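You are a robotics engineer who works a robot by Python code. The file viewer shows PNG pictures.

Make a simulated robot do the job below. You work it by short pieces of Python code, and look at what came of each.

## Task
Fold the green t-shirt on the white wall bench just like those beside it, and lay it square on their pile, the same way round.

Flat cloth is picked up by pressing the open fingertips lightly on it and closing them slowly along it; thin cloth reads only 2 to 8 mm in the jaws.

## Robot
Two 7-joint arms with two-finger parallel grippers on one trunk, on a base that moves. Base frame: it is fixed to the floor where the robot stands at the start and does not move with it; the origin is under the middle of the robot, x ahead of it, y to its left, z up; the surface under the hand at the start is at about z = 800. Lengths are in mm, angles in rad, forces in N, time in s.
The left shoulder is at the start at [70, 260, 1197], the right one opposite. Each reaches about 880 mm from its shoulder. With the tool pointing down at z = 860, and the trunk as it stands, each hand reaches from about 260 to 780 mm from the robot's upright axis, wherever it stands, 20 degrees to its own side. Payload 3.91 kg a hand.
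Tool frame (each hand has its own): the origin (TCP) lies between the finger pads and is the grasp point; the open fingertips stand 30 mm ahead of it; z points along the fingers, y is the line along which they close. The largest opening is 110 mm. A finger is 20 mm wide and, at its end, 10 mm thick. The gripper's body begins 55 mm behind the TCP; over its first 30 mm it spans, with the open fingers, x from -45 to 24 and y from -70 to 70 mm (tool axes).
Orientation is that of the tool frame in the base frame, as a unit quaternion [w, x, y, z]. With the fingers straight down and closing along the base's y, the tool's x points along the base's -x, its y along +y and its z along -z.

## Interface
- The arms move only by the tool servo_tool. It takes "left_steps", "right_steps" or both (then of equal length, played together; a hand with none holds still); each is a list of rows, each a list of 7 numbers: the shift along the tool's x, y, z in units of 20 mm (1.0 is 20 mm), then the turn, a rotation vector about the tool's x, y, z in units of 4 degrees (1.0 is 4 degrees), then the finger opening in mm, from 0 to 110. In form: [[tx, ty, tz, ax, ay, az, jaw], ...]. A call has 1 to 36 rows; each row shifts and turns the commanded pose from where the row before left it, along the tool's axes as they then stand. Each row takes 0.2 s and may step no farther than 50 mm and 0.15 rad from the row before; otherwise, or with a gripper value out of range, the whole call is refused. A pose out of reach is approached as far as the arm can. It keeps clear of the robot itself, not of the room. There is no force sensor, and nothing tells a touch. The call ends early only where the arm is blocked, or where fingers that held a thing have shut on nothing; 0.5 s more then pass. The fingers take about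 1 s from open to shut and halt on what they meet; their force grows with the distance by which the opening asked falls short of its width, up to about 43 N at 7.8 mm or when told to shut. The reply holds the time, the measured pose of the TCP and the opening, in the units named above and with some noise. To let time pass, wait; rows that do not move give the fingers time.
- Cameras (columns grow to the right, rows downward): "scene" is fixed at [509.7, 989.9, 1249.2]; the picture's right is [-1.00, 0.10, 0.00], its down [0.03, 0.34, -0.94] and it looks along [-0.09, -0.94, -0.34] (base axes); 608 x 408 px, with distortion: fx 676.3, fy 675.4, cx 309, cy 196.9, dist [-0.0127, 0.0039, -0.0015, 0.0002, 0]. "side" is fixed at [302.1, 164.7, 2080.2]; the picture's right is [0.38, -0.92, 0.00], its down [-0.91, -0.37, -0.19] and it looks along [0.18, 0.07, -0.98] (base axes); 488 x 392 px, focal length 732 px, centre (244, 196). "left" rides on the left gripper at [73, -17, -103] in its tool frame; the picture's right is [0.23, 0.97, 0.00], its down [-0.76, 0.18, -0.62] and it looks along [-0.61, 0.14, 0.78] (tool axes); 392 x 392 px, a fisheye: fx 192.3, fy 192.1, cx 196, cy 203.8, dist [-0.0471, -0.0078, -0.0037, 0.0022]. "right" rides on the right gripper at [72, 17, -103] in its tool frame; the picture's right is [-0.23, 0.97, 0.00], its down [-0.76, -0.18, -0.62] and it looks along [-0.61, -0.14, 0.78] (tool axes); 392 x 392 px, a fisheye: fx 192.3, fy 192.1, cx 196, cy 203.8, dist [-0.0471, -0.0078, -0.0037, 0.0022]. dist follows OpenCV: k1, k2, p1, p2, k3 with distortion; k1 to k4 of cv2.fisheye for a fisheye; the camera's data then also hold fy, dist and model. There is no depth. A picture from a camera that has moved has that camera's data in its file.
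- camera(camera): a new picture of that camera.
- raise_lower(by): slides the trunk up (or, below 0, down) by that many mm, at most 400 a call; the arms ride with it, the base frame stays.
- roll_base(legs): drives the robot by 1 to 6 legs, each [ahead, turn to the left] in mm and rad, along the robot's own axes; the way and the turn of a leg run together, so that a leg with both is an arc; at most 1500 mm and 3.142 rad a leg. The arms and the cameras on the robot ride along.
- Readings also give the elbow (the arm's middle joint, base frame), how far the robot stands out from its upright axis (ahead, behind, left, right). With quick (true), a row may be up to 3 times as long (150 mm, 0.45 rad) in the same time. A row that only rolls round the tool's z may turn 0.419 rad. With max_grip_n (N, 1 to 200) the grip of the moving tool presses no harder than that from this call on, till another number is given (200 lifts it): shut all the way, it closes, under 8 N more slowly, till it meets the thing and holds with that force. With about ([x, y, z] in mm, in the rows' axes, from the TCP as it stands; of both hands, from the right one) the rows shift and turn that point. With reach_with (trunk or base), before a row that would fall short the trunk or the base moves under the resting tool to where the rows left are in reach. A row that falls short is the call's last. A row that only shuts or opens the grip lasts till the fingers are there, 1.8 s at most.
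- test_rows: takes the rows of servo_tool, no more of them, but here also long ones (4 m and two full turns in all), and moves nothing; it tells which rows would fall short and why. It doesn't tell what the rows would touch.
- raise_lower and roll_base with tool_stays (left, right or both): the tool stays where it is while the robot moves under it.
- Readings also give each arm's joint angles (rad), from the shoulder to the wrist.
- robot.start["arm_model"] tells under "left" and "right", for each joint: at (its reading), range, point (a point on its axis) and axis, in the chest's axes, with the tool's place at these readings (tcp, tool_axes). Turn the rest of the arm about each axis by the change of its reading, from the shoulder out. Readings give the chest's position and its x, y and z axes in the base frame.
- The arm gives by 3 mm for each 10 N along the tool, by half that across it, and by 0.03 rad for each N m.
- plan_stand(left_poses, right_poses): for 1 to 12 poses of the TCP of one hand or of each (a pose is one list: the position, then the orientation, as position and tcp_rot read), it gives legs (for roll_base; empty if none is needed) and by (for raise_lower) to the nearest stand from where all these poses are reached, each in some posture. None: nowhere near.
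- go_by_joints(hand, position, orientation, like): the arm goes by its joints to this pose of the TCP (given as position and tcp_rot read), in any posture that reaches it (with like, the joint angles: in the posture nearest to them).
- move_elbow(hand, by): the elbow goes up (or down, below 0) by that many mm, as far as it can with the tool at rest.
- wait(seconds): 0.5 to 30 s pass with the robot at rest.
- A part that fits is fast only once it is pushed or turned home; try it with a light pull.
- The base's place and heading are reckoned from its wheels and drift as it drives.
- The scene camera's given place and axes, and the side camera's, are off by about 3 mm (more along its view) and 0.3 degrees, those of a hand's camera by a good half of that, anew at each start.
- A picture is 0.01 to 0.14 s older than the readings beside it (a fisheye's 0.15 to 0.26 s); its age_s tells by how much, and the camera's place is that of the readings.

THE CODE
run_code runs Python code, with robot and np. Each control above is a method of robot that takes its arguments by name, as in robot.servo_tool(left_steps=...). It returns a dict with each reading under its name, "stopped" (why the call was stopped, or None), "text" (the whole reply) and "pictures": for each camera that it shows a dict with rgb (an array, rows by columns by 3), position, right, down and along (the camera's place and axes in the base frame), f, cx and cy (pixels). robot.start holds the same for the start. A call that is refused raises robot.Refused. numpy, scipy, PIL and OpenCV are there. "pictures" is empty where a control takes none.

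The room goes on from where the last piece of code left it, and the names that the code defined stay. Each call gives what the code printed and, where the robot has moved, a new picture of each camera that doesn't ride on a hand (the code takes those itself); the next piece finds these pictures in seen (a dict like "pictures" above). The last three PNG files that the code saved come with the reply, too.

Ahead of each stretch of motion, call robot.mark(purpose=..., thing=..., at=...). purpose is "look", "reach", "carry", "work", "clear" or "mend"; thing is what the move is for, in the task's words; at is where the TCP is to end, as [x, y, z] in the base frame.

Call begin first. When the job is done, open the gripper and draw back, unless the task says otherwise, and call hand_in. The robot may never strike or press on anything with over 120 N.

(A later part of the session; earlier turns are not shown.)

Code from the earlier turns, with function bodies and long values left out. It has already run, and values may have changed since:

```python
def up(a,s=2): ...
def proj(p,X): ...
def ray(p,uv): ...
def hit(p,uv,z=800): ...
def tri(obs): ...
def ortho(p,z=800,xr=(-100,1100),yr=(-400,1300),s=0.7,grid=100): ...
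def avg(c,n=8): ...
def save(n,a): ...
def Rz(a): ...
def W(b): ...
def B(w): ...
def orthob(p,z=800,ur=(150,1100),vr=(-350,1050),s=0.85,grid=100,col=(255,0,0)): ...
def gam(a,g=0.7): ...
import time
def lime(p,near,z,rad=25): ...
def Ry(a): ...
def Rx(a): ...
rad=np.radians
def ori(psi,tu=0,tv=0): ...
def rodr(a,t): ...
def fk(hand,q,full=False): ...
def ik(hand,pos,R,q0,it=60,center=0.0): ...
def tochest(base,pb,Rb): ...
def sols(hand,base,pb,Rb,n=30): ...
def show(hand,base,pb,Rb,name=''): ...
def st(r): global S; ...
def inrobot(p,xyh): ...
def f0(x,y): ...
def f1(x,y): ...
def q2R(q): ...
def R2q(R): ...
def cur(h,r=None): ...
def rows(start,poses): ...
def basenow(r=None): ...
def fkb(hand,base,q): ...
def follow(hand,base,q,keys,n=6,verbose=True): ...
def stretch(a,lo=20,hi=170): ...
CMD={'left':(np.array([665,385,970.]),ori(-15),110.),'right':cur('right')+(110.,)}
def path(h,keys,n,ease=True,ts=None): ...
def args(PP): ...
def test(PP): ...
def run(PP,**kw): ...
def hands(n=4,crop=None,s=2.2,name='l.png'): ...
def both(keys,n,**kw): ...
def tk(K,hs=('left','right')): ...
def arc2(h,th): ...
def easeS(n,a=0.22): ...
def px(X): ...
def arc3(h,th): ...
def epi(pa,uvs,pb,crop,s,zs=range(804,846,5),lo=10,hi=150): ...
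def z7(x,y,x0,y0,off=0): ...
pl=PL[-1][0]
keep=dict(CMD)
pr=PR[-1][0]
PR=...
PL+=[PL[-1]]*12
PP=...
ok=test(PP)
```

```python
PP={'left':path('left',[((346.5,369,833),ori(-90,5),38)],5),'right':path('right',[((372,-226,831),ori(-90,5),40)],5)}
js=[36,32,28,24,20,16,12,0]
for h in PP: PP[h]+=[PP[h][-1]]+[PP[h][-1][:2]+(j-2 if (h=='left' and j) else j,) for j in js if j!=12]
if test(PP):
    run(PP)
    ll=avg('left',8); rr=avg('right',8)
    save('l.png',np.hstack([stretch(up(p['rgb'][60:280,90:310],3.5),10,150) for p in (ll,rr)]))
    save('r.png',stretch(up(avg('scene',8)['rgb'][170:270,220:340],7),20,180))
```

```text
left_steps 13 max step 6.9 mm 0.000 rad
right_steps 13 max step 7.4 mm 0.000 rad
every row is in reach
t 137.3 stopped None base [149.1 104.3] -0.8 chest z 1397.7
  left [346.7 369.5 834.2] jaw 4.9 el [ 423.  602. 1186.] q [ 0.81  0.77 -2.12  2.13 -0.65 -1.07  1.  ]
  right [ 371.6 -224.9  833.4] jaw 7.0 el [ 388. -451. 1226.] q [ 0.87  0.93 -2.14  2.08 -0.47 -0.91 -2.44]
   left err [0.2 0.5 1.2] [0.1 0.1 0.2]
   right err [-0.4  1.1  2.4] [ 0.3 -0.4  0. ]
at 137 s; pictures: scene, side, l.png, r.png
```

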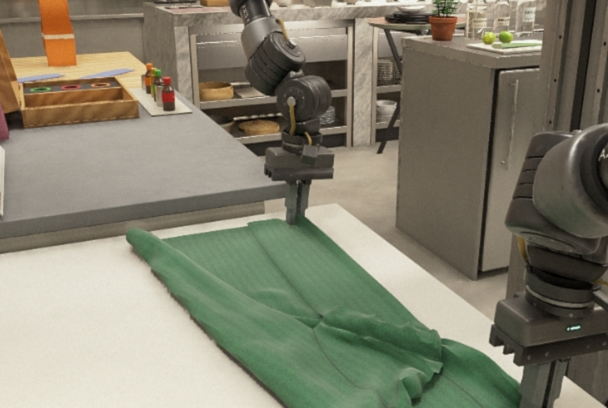

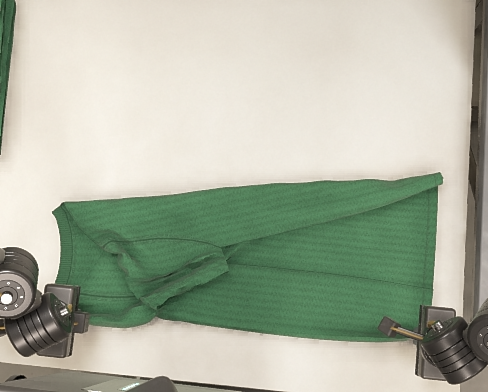

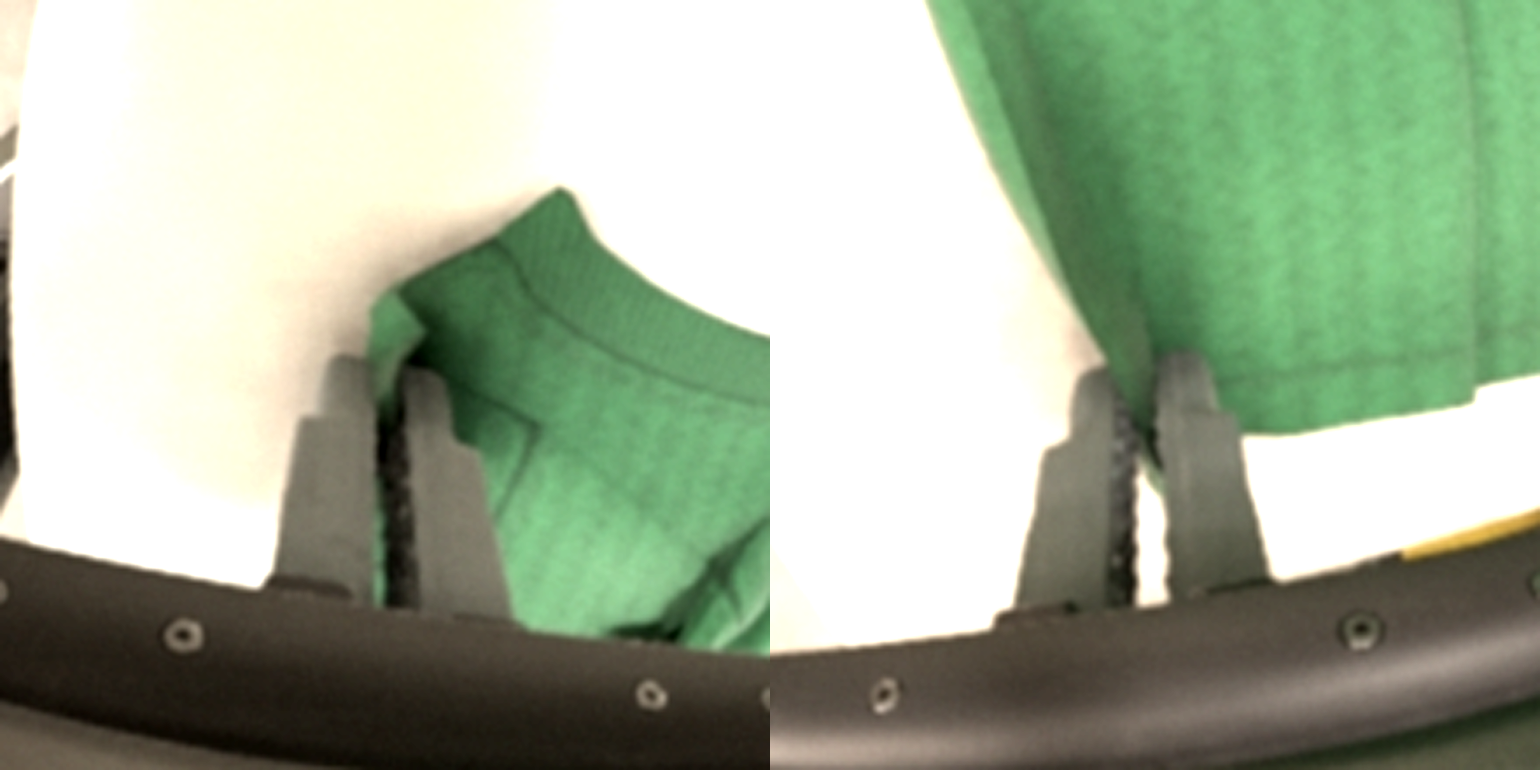

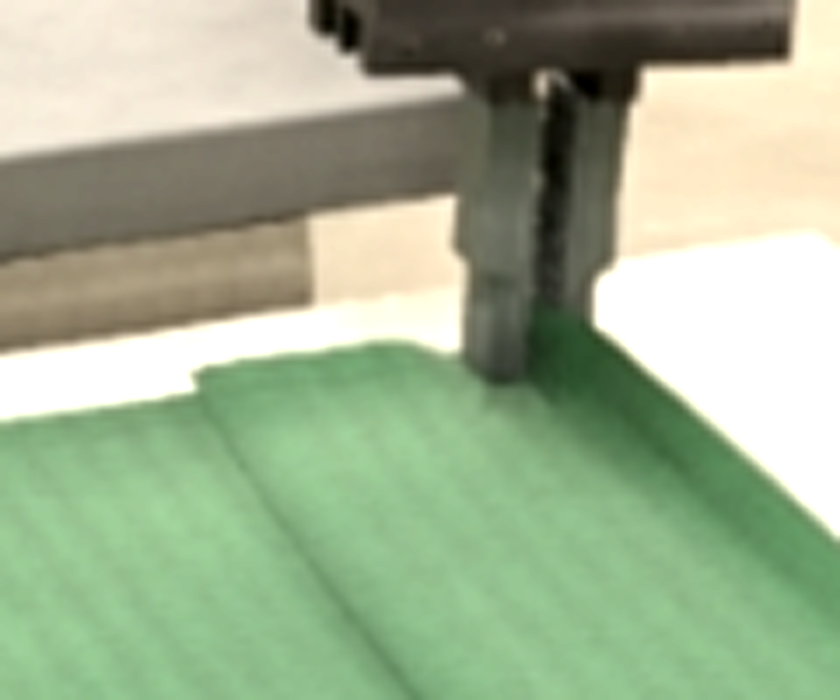

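```python
robot.mark(purpose='mend',thing='green t-shirt',at=W([700,402,1350]).round().tolist())
VL,VR=401.,-226.
PP={'left':path('left',[((372,385,865),ori(-90,5),0),((440,VL,945),ori(-90,3),0),((560,VL,1110),ori(-90,0),0),((700,VL,1350),ori(-90,8),0)],26,ts=[0.08,0.24,0.56,1]),
    'right':path('right',[((388,VR,865),ori(-90,5),0),((445,VR,945),ori(-90,3),0),((560,VR,1110),ori(-90,0),0),((700,VR,1350),ori(-90,8),0)],26,ts=[0.08,0.24,0.56,1])}
if test(PP):
    run(PP); time.sleep(2.5)
    P13=hands(s=2)
    save('r.png',stretch(up(avg('scene',8)['rgb'][:,0:330],2.6),10,180))
```

```text
left_steps 26 max step 33.8 mm 0.016 rad
right_steps 26 max step 31.6 mm 0.016 rad
every row is in reach
t 143.7 stopped None base [149.1 104.3] -0.8 chest z 1398.0
  left [ 699.3  400.1 1350.5] jaw 4.7 el [ 465.  545. 1623.] q [ 2.38  0.58 -2.19  1.72 -1.27  0.5   1.05]
  right [ 698.  -226.8 1351. ] jaw 3.9 el [ 454. -359. 1616.] q [ 2.36  0.61 -2.17  1.68 -1.31  0.49 -2.18]
   left err [-0.7 -0.9  0.5] [ 0.   0.1 -0.1]
   right err [-2.  -0.8  1. ] [ 0.  -0.1  0. ]
at 144 s; pictures: scene, side, l.png, r.png
```

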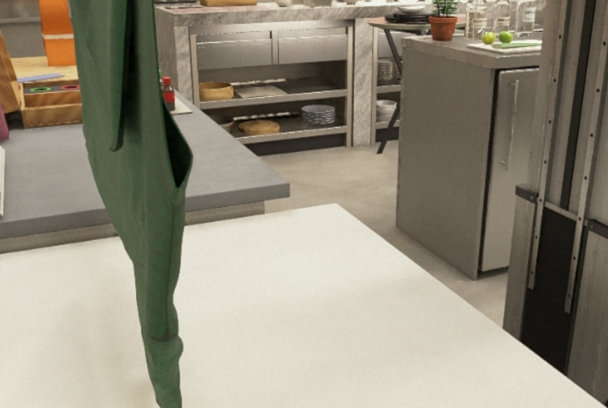

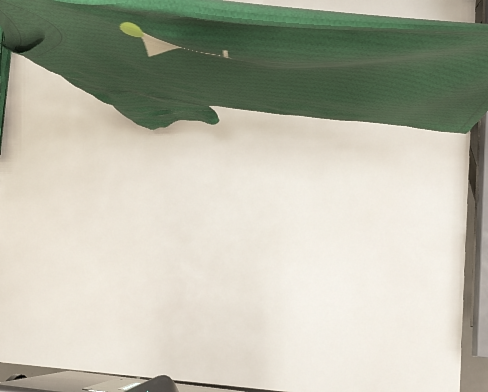

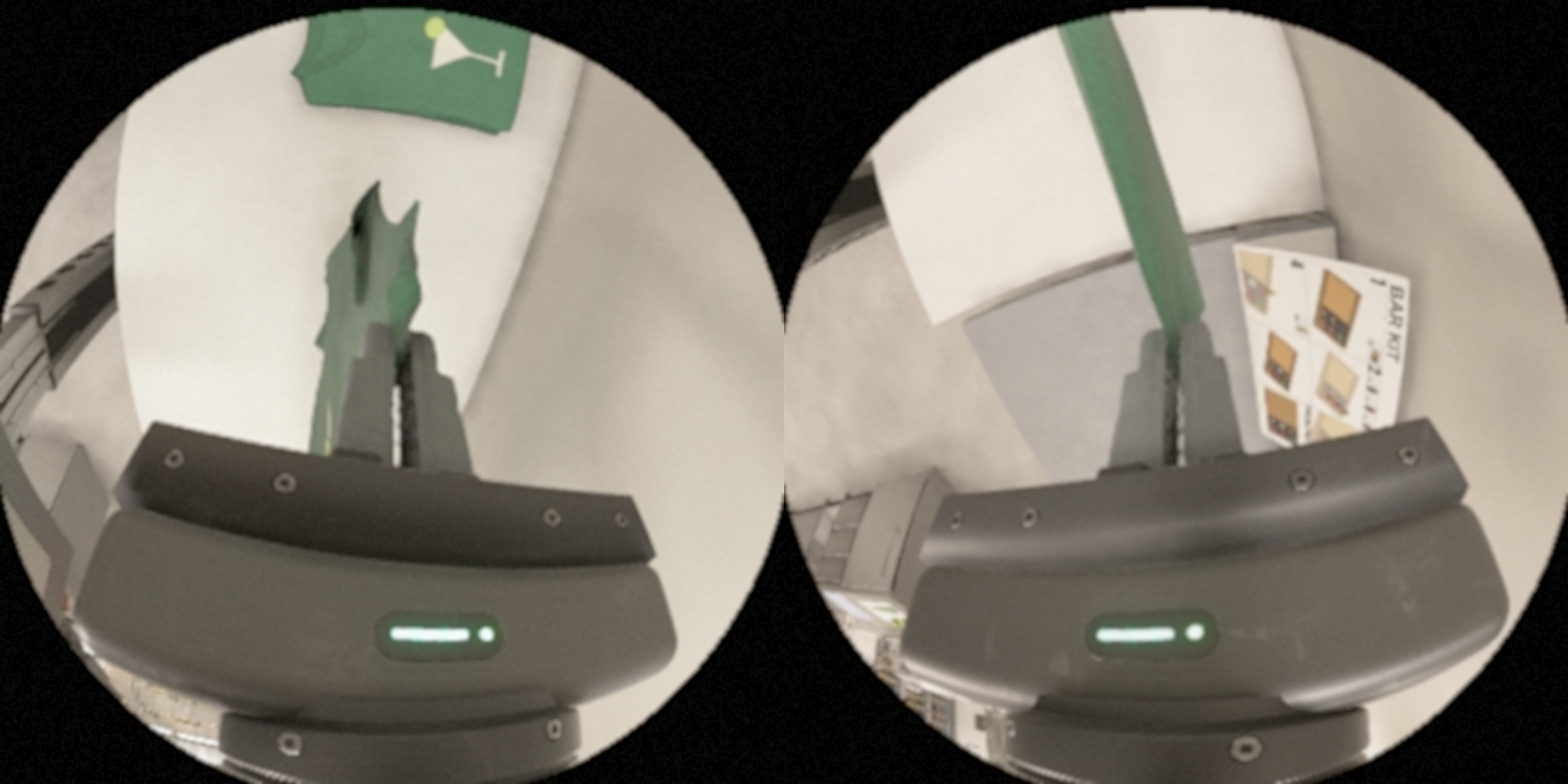

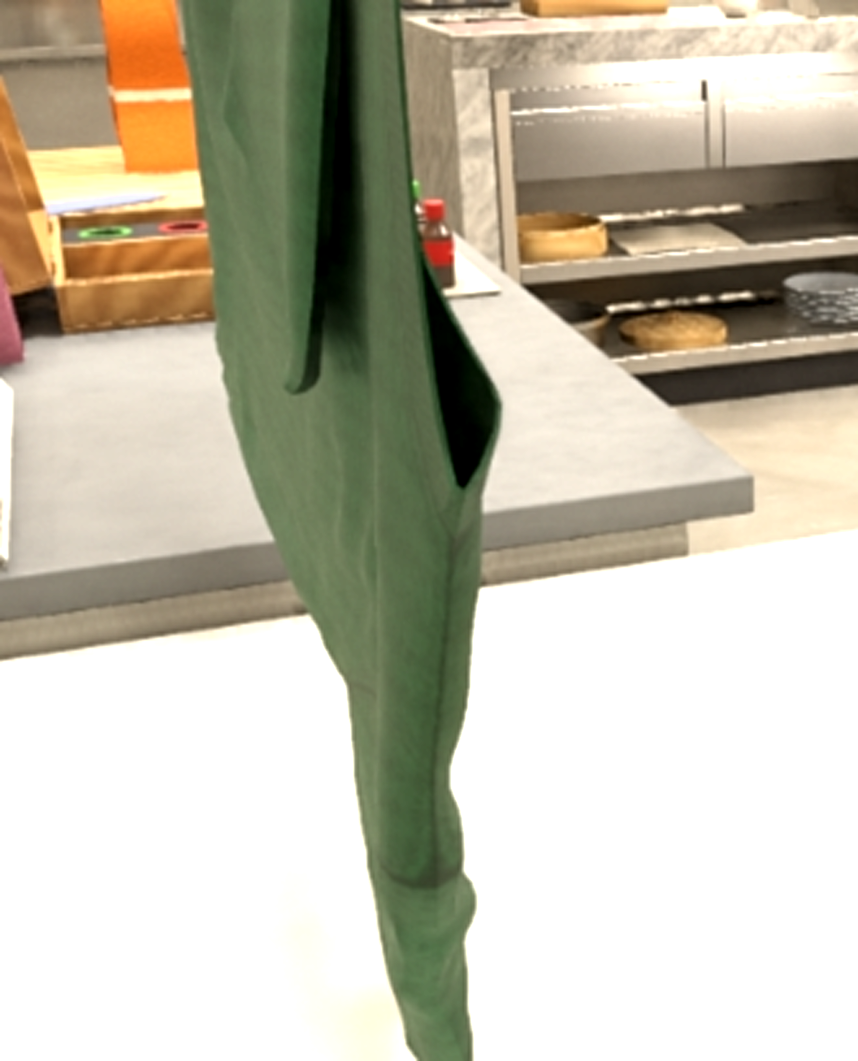

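```python
def tipk(u,h,t,j=0.):  # fingertip place (u, height over bench) -> TCP key
    return (u-30*np.sin(rad(t)),801+h+30*np.cos(rad(t)),t,j)
for u0,u1,t0,t1 in [(430,690,-25,-25),(430,690,-15,-20),(450,710,-25,-15),(410,670,-30,-25),(410,670,-30,-35),(470,730,-10,-10)]:
    K=[tipk(690,500,5),tipk((690+u0)/2,379,t0/2),tipk(u0,258,t0),tipk((u0+u1)/2,135,(t0+t1)/2),tipk(u1,14,t1)]
    print((u0,u1,t0,t1),tk(K))
```

```text
(430, 690, -25, -25) left hand would fall short: row 5 (row 5: joint 3 at its end (1 is at the shoulder); short by 31.0 mm and 0.0 rad; another posture of the arm reaches the last pose; with reach_with the robot looks for
(430, 690, -15, -20) left hand would fall short: row 5 (row 5: joint 3 at its end (1 is at the shoulder); short by 4.0 mm and 0.0 rad; another posture of the arm reaches the last pose; with reach_with the robot looks for 
(450, 710, -25, -15) right hand would fall short: row 5 (row 5: joint 3 at its end (1 is at the shoulder); short by 3.0 mm and 0.0 rad; another posture of the arm reaches the last pose; with reach_with the robot looks for
(410, 670, -30, -25) left hand would fall short: row 5 (row 5: joint 3 at its end (1 is at the shoulder); short by 12.0 mm and 0.0 rad; another posture of the arm reaches the last pose; with reach_with the robot looks for
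(410, 670, -30, -35) left hand would fall short: row 5 (row 5: joint 3 at its end (1 is at the shoulder); short by 64.0 mm and 0.017 rad; the last pose is in reach with the trunk moved by -50.0 mm; with reach_with the rob
(470, 730, -10, -10) every row is in reach
at 144 s; pictures: scene, side
```

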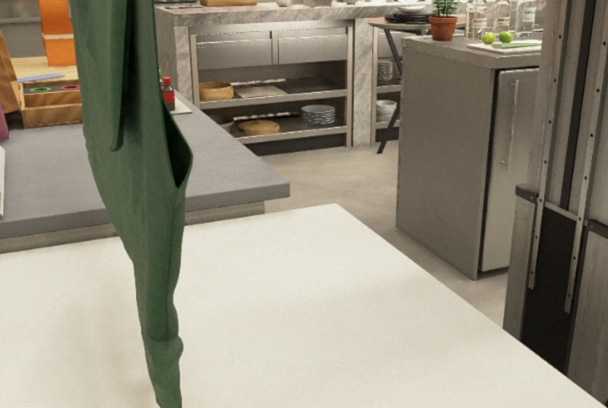

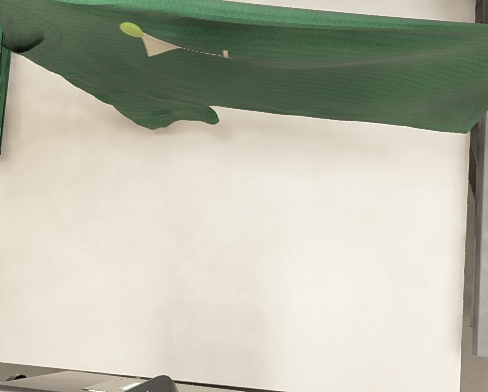

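```python
robot.mark(purpose='work',thing='green t-shirt',at=W([440,401,1087]).round().tolist())
PP=both([tipk(690,503,6),tipk(560,385,-8),tipk(465,290,-20),tipk(425,262,-25)],20)
if test(PP):
    run(PP); time.sleep(1)
    P13=hands(s=2)
    save('r.png',stretch(up(avg('scene',8)['rgb'][100:408,60:560],3),10,180))
    save('s.png',orthob(avg('side',6),z=804,ur=(250,800),vr=(-330,560),s=1.35))
```

```text
left_steps 20 max step 23.7 mm 0.038 rad
right_steps 20 max step 23.7 mm 0.038 rad
every row is in reach
t 148.8 stopped None base [149.1 104.3] -0.8 chest z 1398.4
  left [ 437.3  401.  1090.8] jaw 4.7 el [ 505.  609. 1439.] q [ 1.78  0.79 -2.17  2.36 -1.18  0.22  1.49]
  right [ 436.1 -226.  1090.5] jaw 3.6 el [ 482. -425. 1447.] q [ 1.82  0.83 -2.22  2.33 -1.18  0.23 -1.76]
   left err [-0.4 -0.   0.6] [ 0.2 -0.4 -0.1]
   right err [-1.6 -0.   0.3] [ 0.1 -0.3 -0.1]
at 150 s; pictures: scene, side, l.png, r.png, s.png
```

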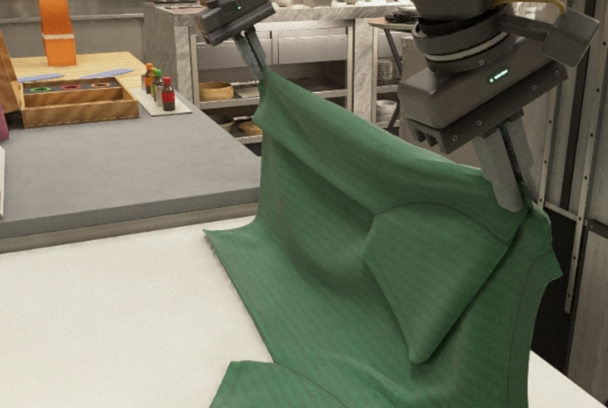

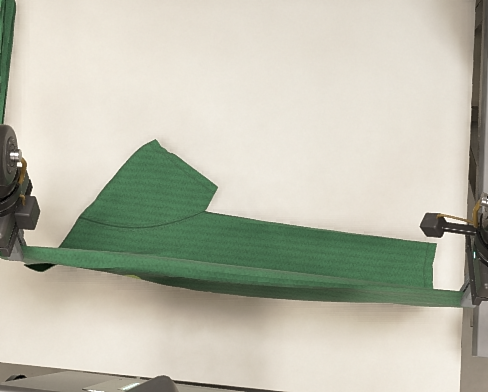

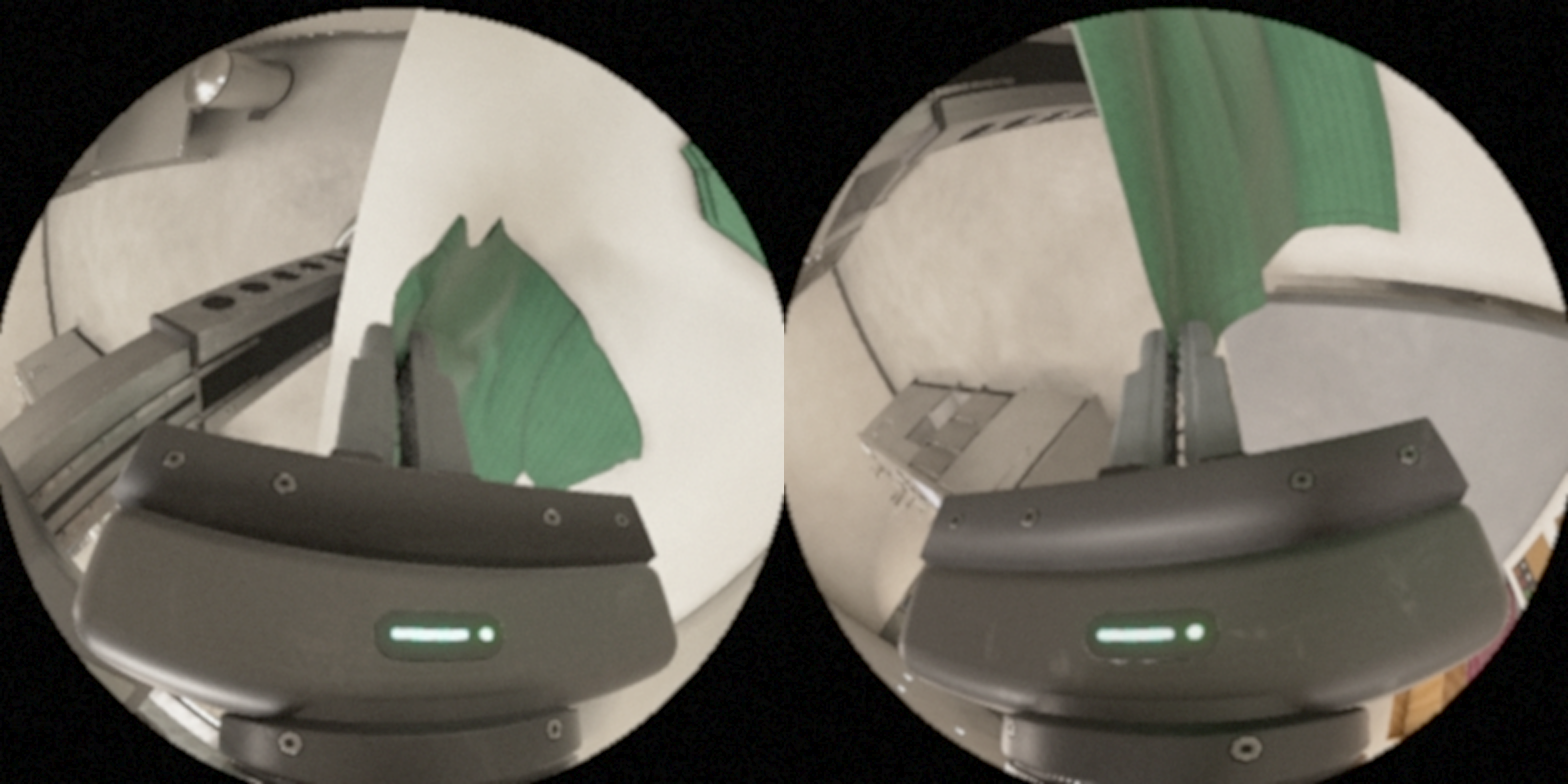

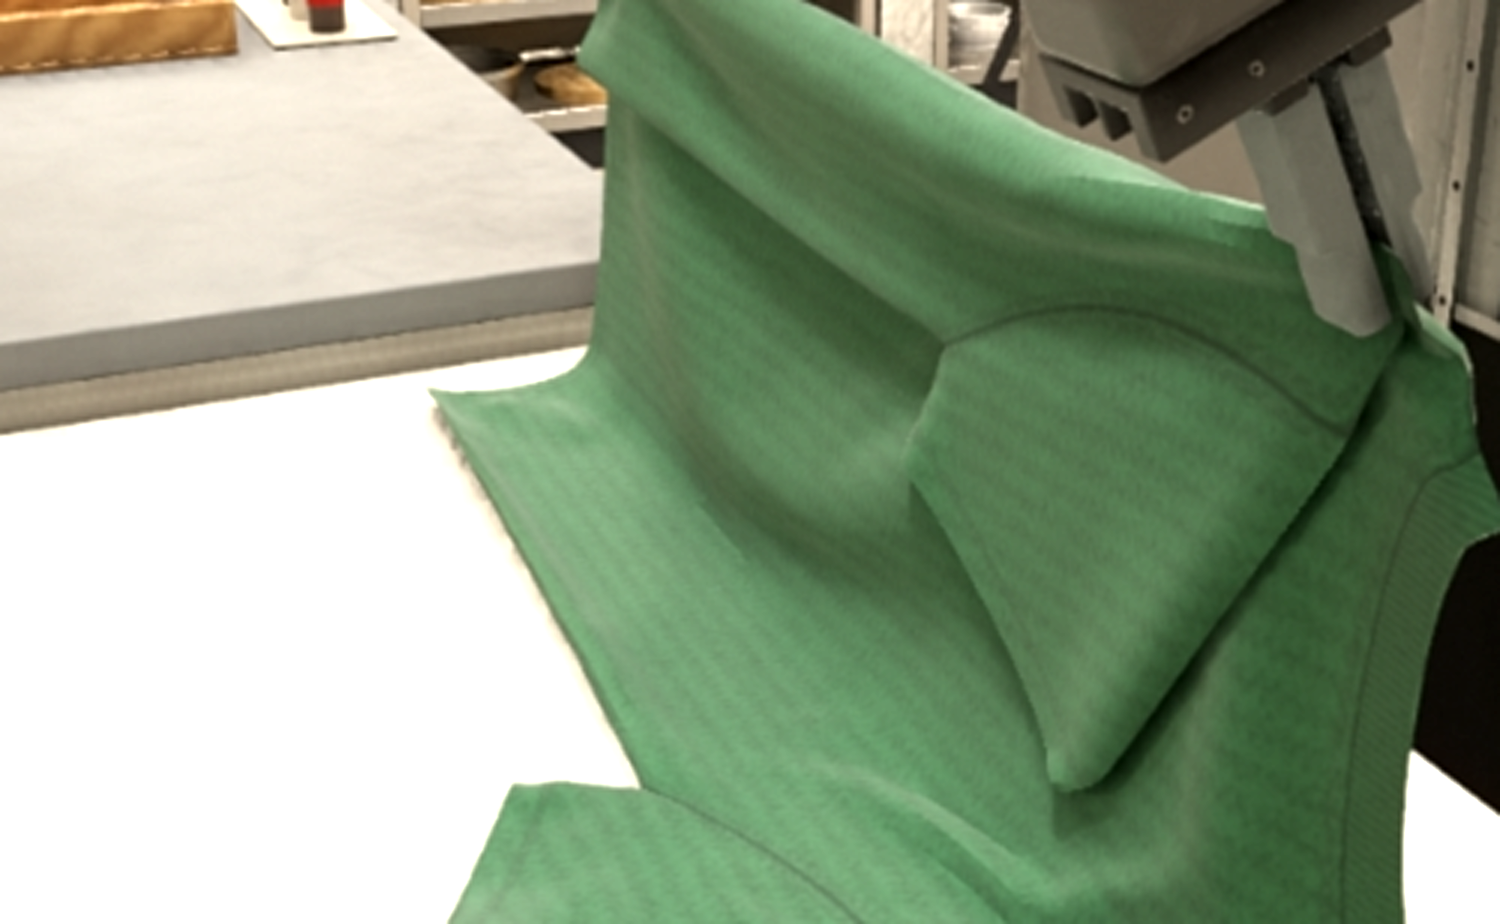

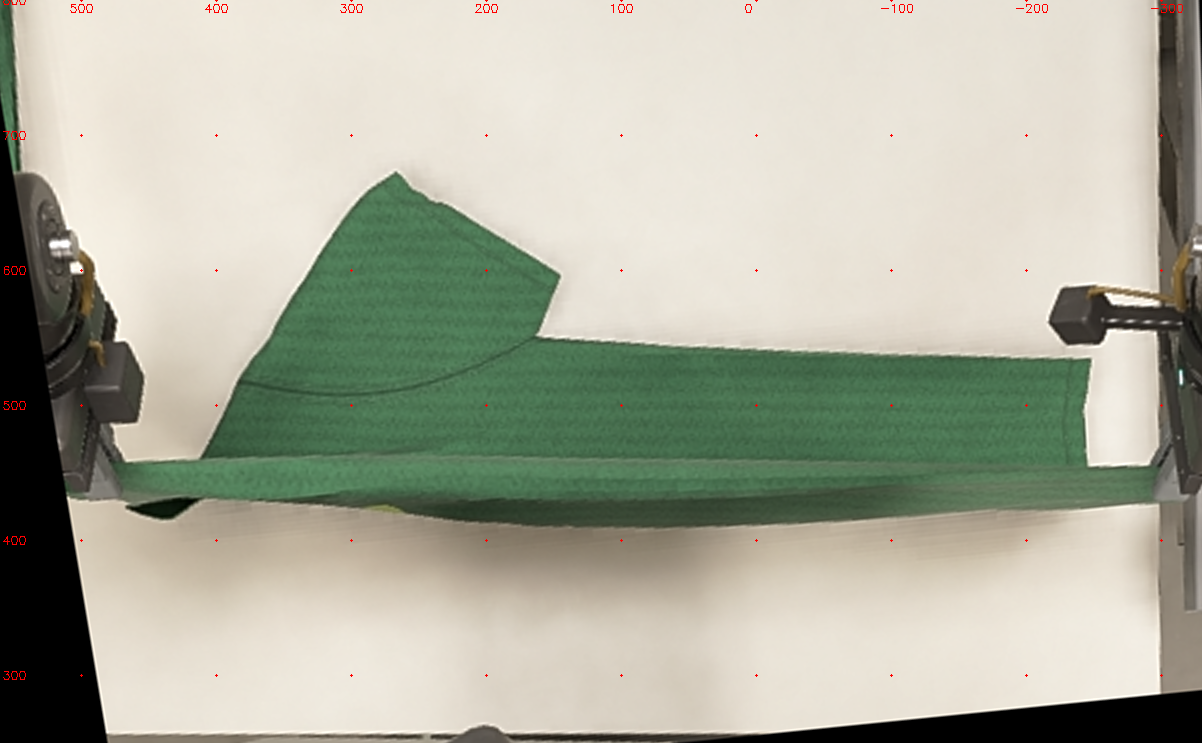

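```python
sc=avg('scene',10); ll=avg('left',8); rr=avg('right',8)
def onv(p,uv,v):
    d=B(ray(p,uv)); o=B(p['position']); return o+d*(v-o[1])/d[1]
pts=[(262,77),(260,130),(260,180),(258,213),(250,224),(232,230),(216,231),(204,230)]
Pn=np.array([onv(sc,q,-243) for q in pts]); print(Pn.round(), np.linalg.norm(np.diff(Pn,axis=0),axis=1).sum())
for a in [(461,216),(501,218)]:
    t=tri([(sc,np.array([563,275.])),(ll,np.array(a)/2-.25)]); print('collar tip',B(t[0]).round(1),t[1])
t=tri([(sc,np.array([204,230.])),(rr,np.array([1398-784,231])/2-.25)]); print('hem corner',B(t[0]).round(1),t[1])
t=tri([(sc,np.array([60+1075/3,100+790/3.])),(ll,np.array([466,385])/2-.25)]); print('N tip',B(t[0]).round(1),t[1])
save('r.png',np.hstack([stretch(up(sc['rgb'][40:260,180:330],4),10,180),stretch(up(sc['rgb'][150:370,458:608],4),10,150)]))
save('l.png',np.hstack([stretch(up(p['rgb'][70:250,150:330],4.5),10,150) for p in (ll,rr)]))
```

```text
[[ 425. -243. 1063.]
 [ 431. -243.  975.]
 [ 433. -243.  888.]
 [ 438. -243.  828.]
 [ 453. -243.  810.]
 [ 486. -243.  804.]
 [ 514. -243.  806.]
 [ 535. -243.  811.]] 341.5649801886882
collar tip [ 426.7  455.  1025.6] [array([-2.5, -0.2]), array([-1.1, -1.6])]
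collar tip [ 441.5  463.9 1033.2] [array([-8.7, -1.1]), array([-3.5, -6.2])]
hem corner [ 534.9 -242.4  811.6] [array([-0., -0.]), array([-0.1, -0. ])]
N tip [441.  280.5 850.5] [array([-6.7, -4.2]), array([-1. , -3.8])]
at 150 s; pictures: r.png, l.png
```

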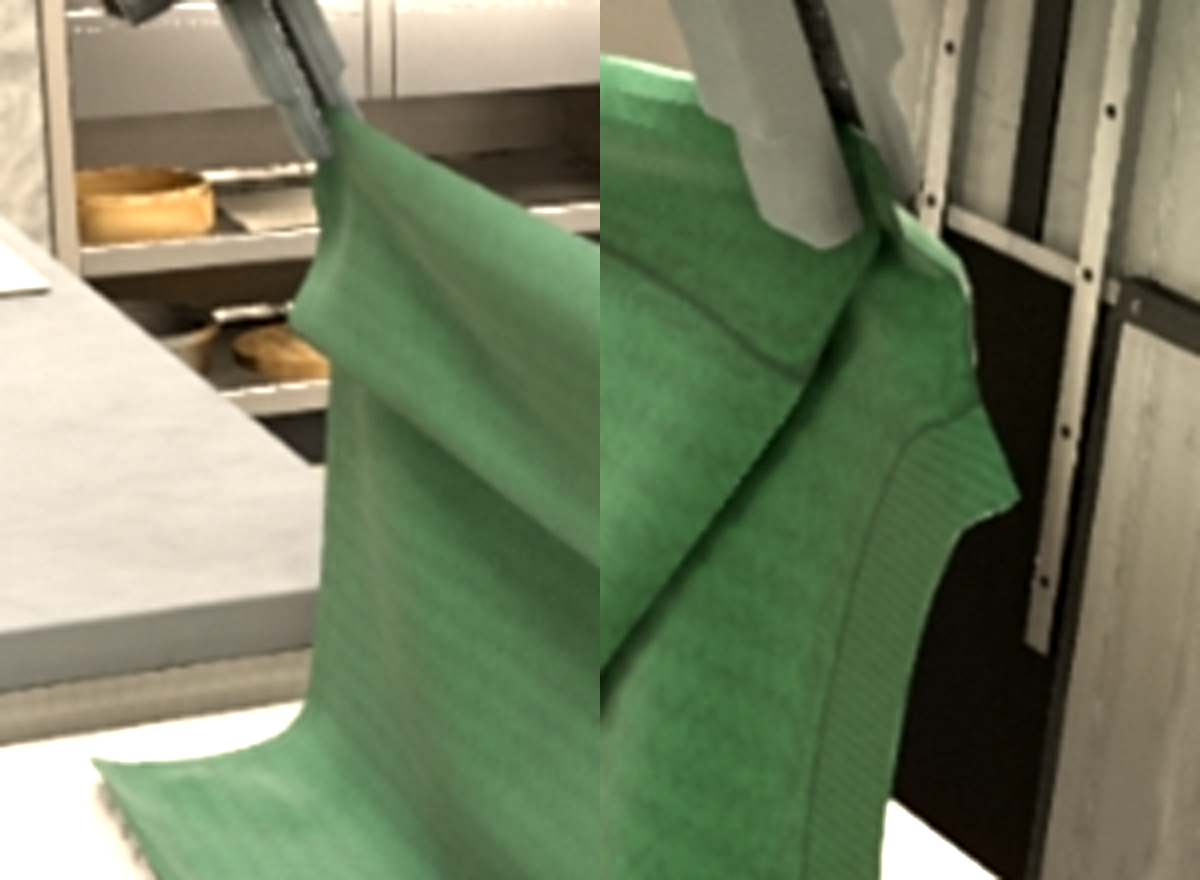

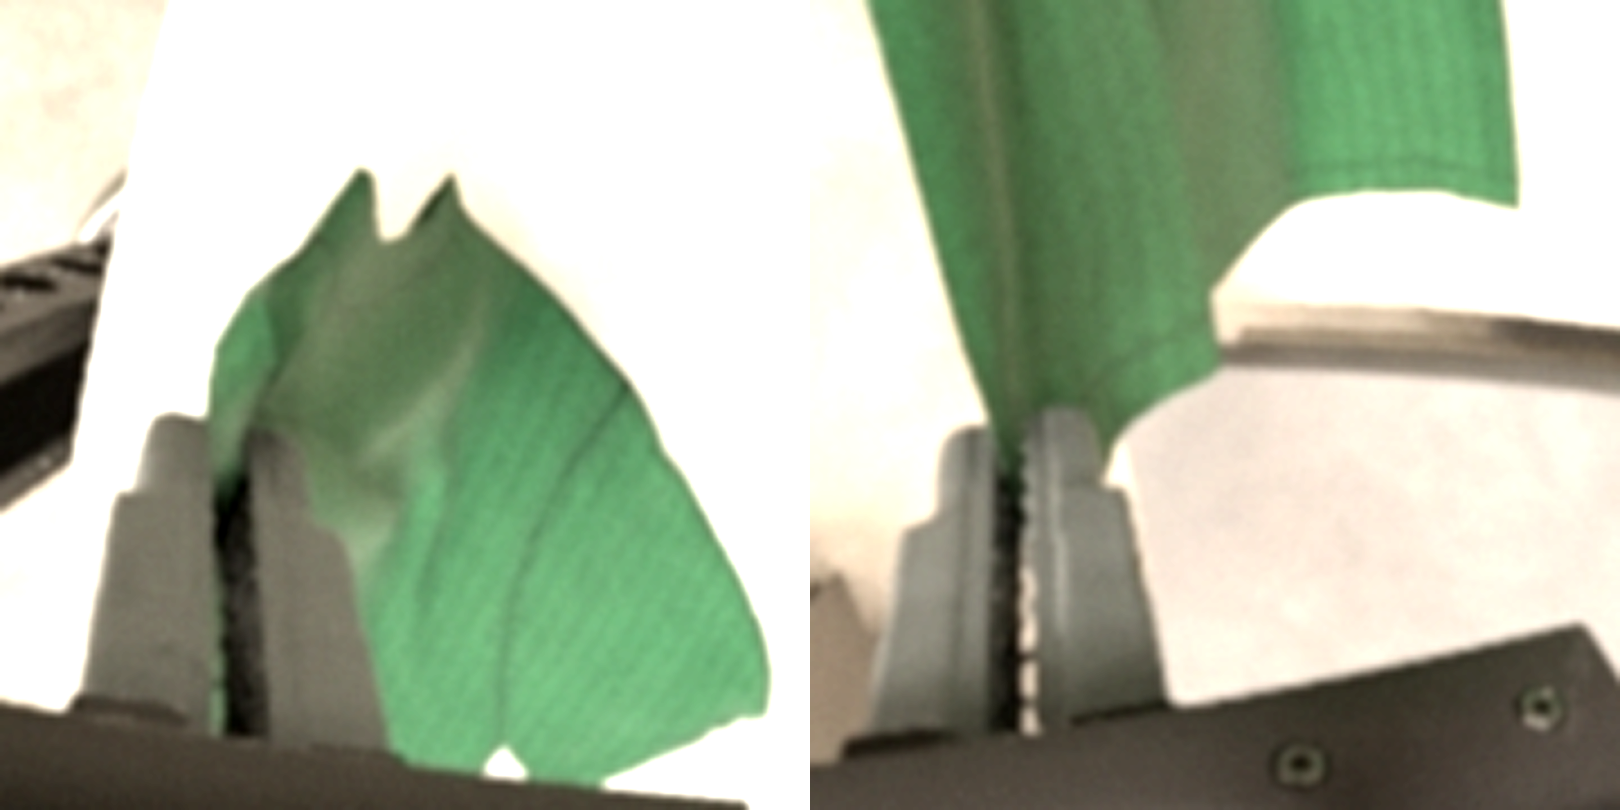

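```python
def tipp(h,u,ht,t,j=0.,v=None):
    k=tipk(u,ht,t,j); return ((k[0],v if v is not None else {'left':VL,'right':VR}[h],k[1]),ori(-90,t),j)
robot.mark(purpose='work',thing='green t-shirt',at=W([725,401,838]).round().tolist())
PP={'left':path('left',[tipp('left',465,243,-27),tipp('left',496,219,-29),tipp('left',585,131,-33)],14),
    'right':path('right',[tipp('right',456,239,-27),tipp('right',481,215,-29),tipp('right',563,131,-33)],14)}
if test(PP):
    run(PP)
    r=robot.raise_lower(by=-135,tool_stays='both'); st(r)
    for h in CMD: print(h,cur(h)[0]-CMD[h][0]); CMD[h]=(cur(h)[0],CMD[h][1],CMD[h][2])
    P13=hands(s=2)
    save('r.png',stretch(up(avg('scene',8)['rgb'][100:408,60:560],3),10,180))
    save('s.png',orthob(avg('side',6),z=808,ur=(250,800),vr=(-330,560),s=1.35))
```

```text
left_steps 14 max step 19.4 mm 0.017 rad
right_steps 14 max step 17.7 mm 0.017 rad
every row is in reach
t 152.8 stopped None base [149.1 104.3] -0.8 chest z 1397.6
  left [601.  401.3 957.6] jaw 4.7 el [ 575.  485. 1341.] q [ 1.47  0.41 -2.27  1.27 -1.22  0.56  0.83]
  right [ 577.8 -225.8  958.5] jaw 3.6 el [ 558. -312. 1346.] q [ 1.48  0.46 -2.28  1.35 -1.19  0.52 -2.32]
   left err [-0.3  0.3  0.4] [ 0.2 -0.1  0.1]
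   right err [-1.6  0.2  1.3] [ 0.2 -0.3 -0.2]
t 155.6 stopped None base [149.1 104.3] -0.8 chest z 1265.0
  left [601.6 400.7 957.9] jaw 4.7 el [ 565.  518. 1302.] q [ 1.73  0.51 -2.19  1.54 -1.39  0.63  0.9 ]
  right [ 577.7 -226.4  958.8] jaw 3.6 el [ 543. -345. 1309.] q [ 1.76  0.56 -2.22  1.62 -1.35  0.61 -2.24]
left [ 0.22002179 -0.2565066   0.73988296]
right [-1.63554953 -0.37805918  1.63988296]
at 156 s; pictures: scene, side, l.png, r.png, s.png
```

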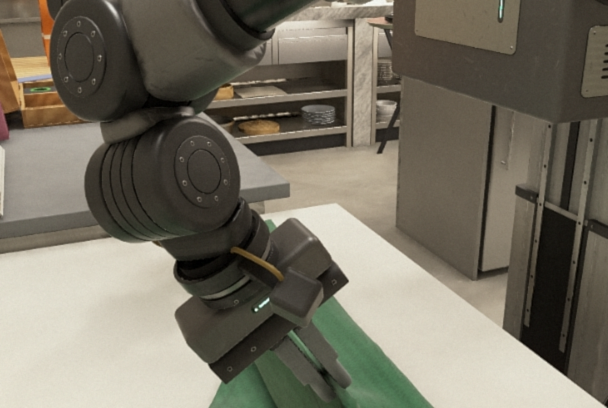

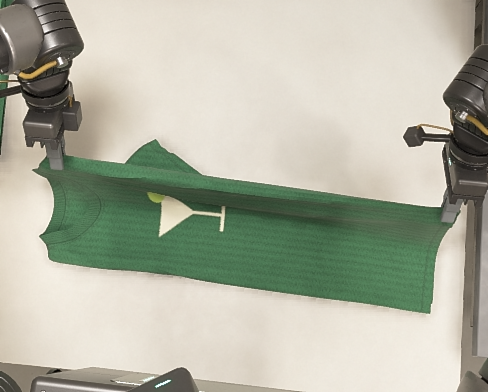

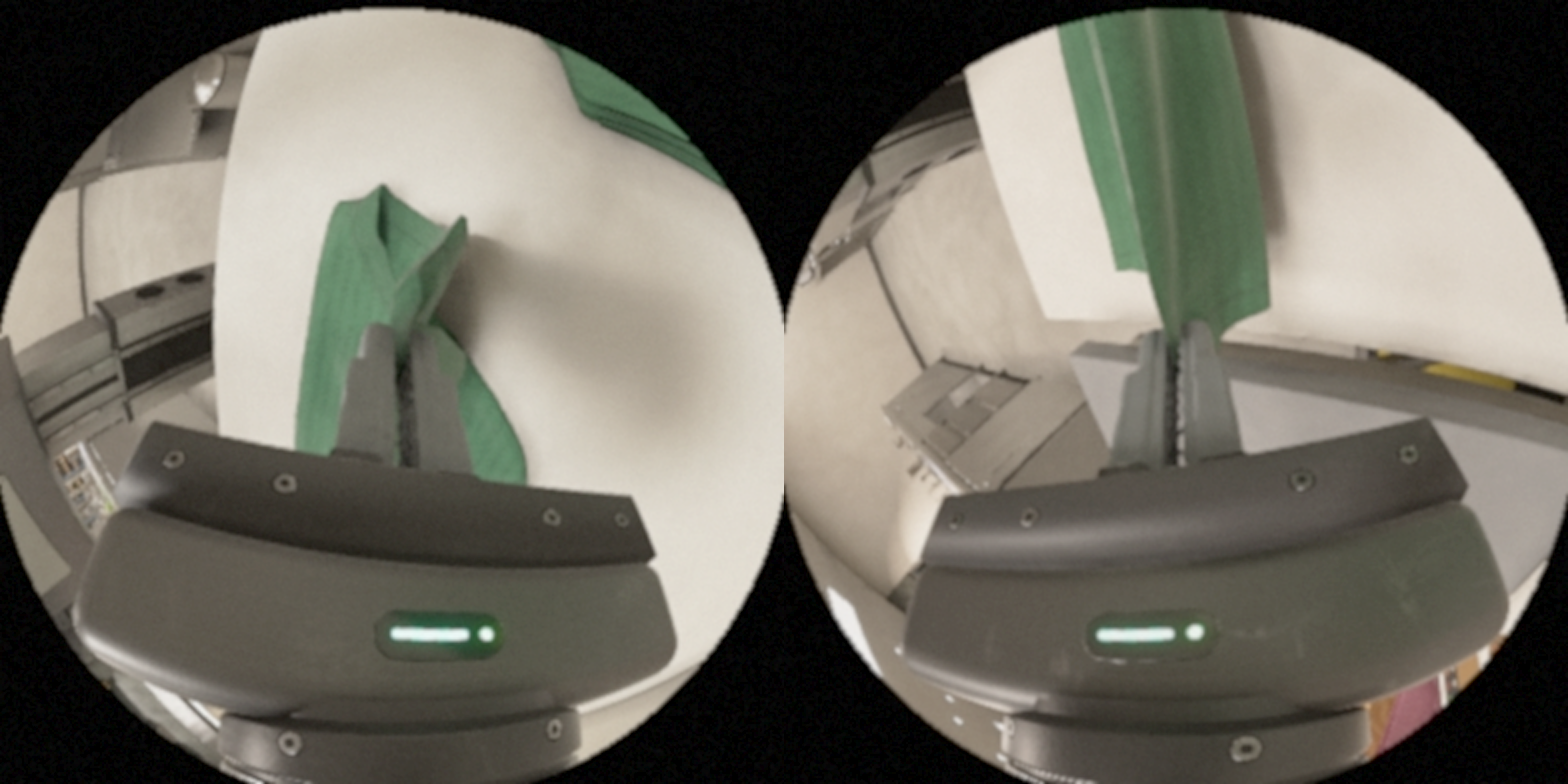

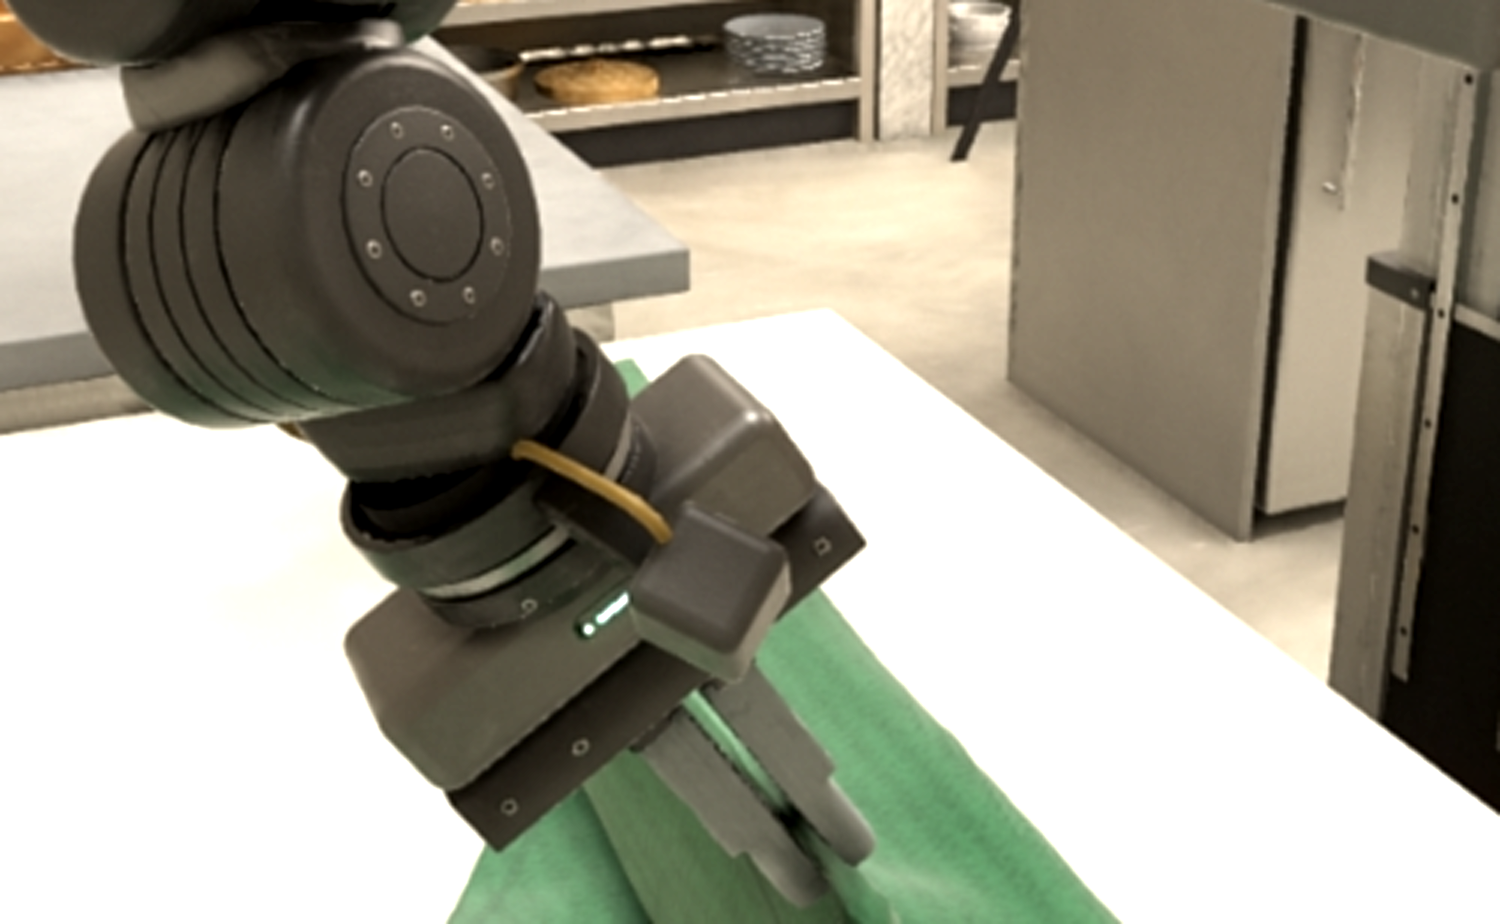

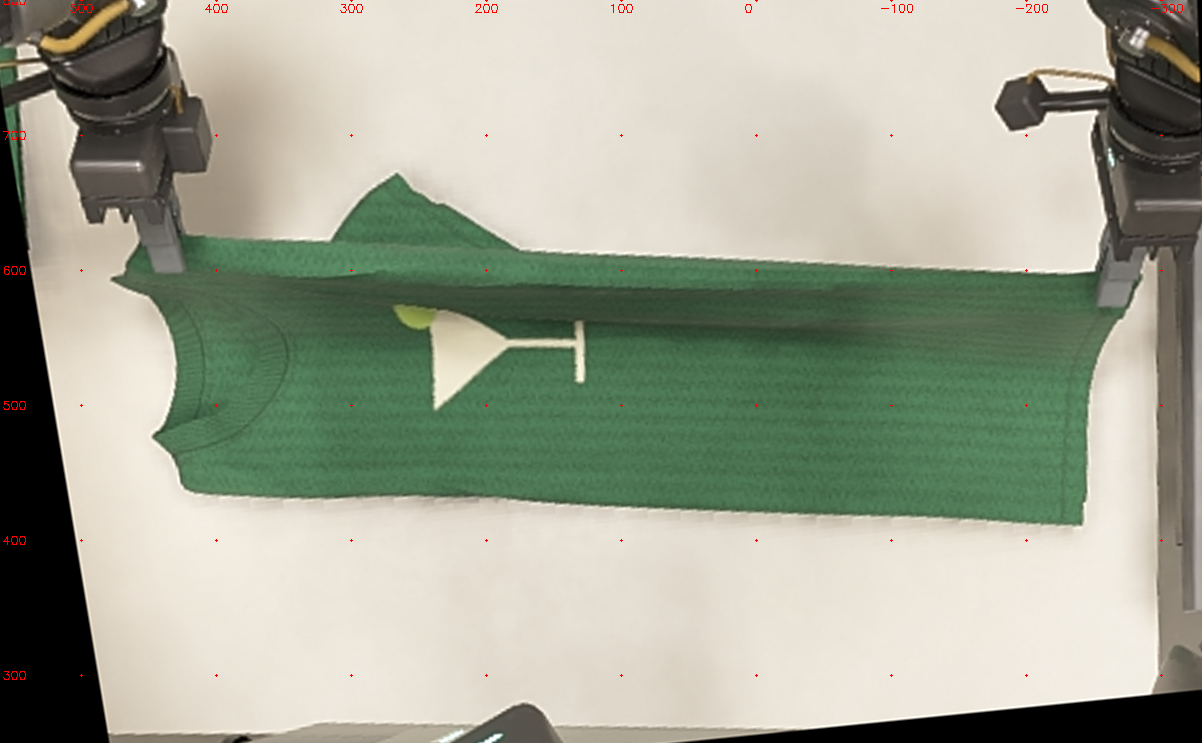

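```python
PP={'left':path('left',[tipp('left',566,168,-33),tipp('left',580,182,-33)],7),
    'right':path('right',[tipp('right',543,168,-33),tipp('right',555,182,-33)],7)}
if test(PP):
    run(PP)
    save('s.png',orthob(avg('side',6),z=808,ur=(250,800),vr=(-330,560),s=1.35))
```

```text
left_steps 7 max step 12.6 mm 0.000 rad
right_steps 7 max step 11.9 mm 0.000 rad
every row is in reach
t 157.8 stopped None base [149.1 104.3] -0.8 chest z 1263.1
  left [ 595.8  400.6 1008.1] jaw 4.7 el [ 554.  519. 1354.] q [ 1.9   0.51 -2.29  1.65 -1.33  0.74  0.96]
  right [ 571.4 -225.9 1007.4] jaw 3.6 el [ 533. -345. 1358.] q [ 1.92  0.56 -2.32  1.72 -1.3   0.71 -2.18]
   left err [-0.6 -0.4 -0.1] [ 0.2 -0.1  0.1]
   right err [ 0.1  0.1 -0.8] [ 0.3 -0.3 -0.2]
at 158 s; pictures: scene, side, s.png
```

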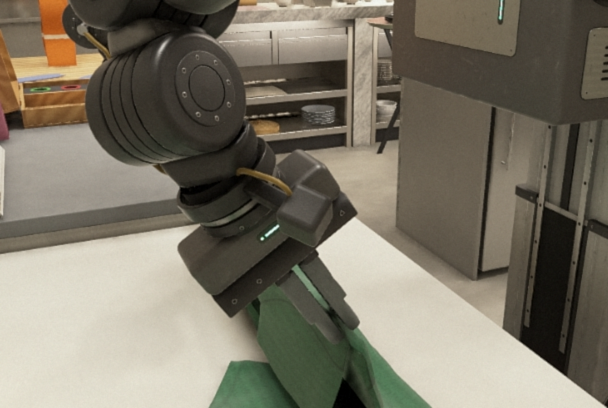

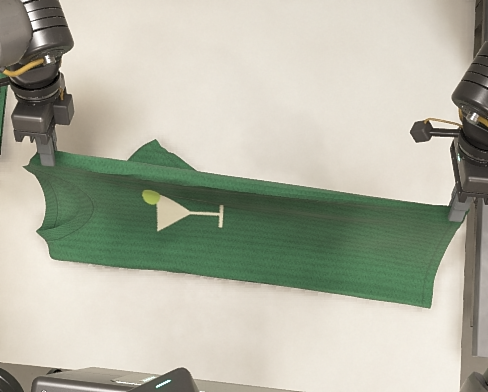

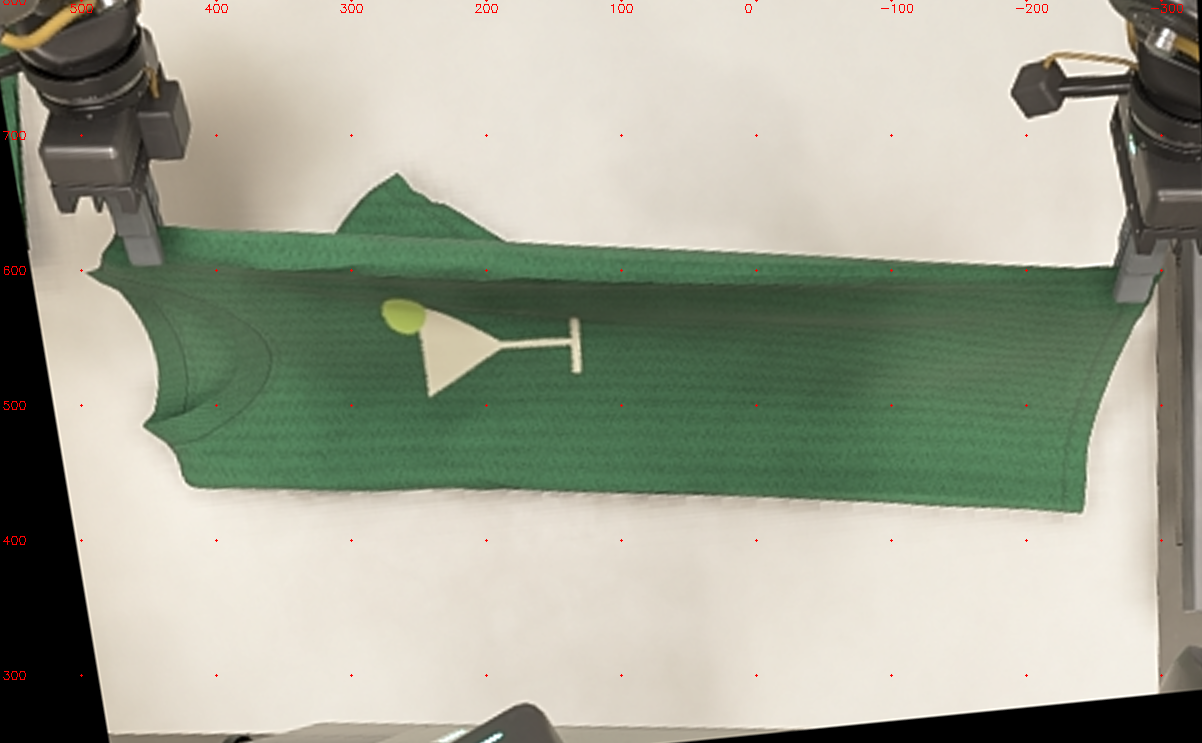

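```python
PP={'left':path('left',[tipp('left',596,202,-33)],5),'right':path('right',[tipp('right',564,196,-33)],5)}
if test(PP):
    run(PP)
    save('s.png',orthob(avg('side',6),z=808,ur=(250,800),vr=(-330,560),s=1.35))
    P13=hands(s=2)
```

```text
left_steps 5 max step 6.5 mm 0.000 rad
right_steps 5 max step 4.2 mm 0.000 rad
every row is in reach
t 159.6 stopped None base [149.1 104.3] -0.8 chest z 1262.8
  left [ 612.3  401.  1028.2] jaw 4.7 el [ 556.  501. 1375.] q [ 1.96  0.45 -2.37  1.59 -1.3   0.83  0.91]
  right [ 580.9 -226.  1021. ] jaw 3.6 el [ 534. -339. 1367.] q [ 1.95  0.54 -2.32  1.69 -1.33  0.75 -2.22]
   left err [-0.1 -0.   0. ] [ 0.2 -0.1  0.1]
   right err [ 0.5  0.  -1.2] [ 0.3 -0.3 -0.2]
at 160 s; pictures: scene, side, s.png, l.png
```

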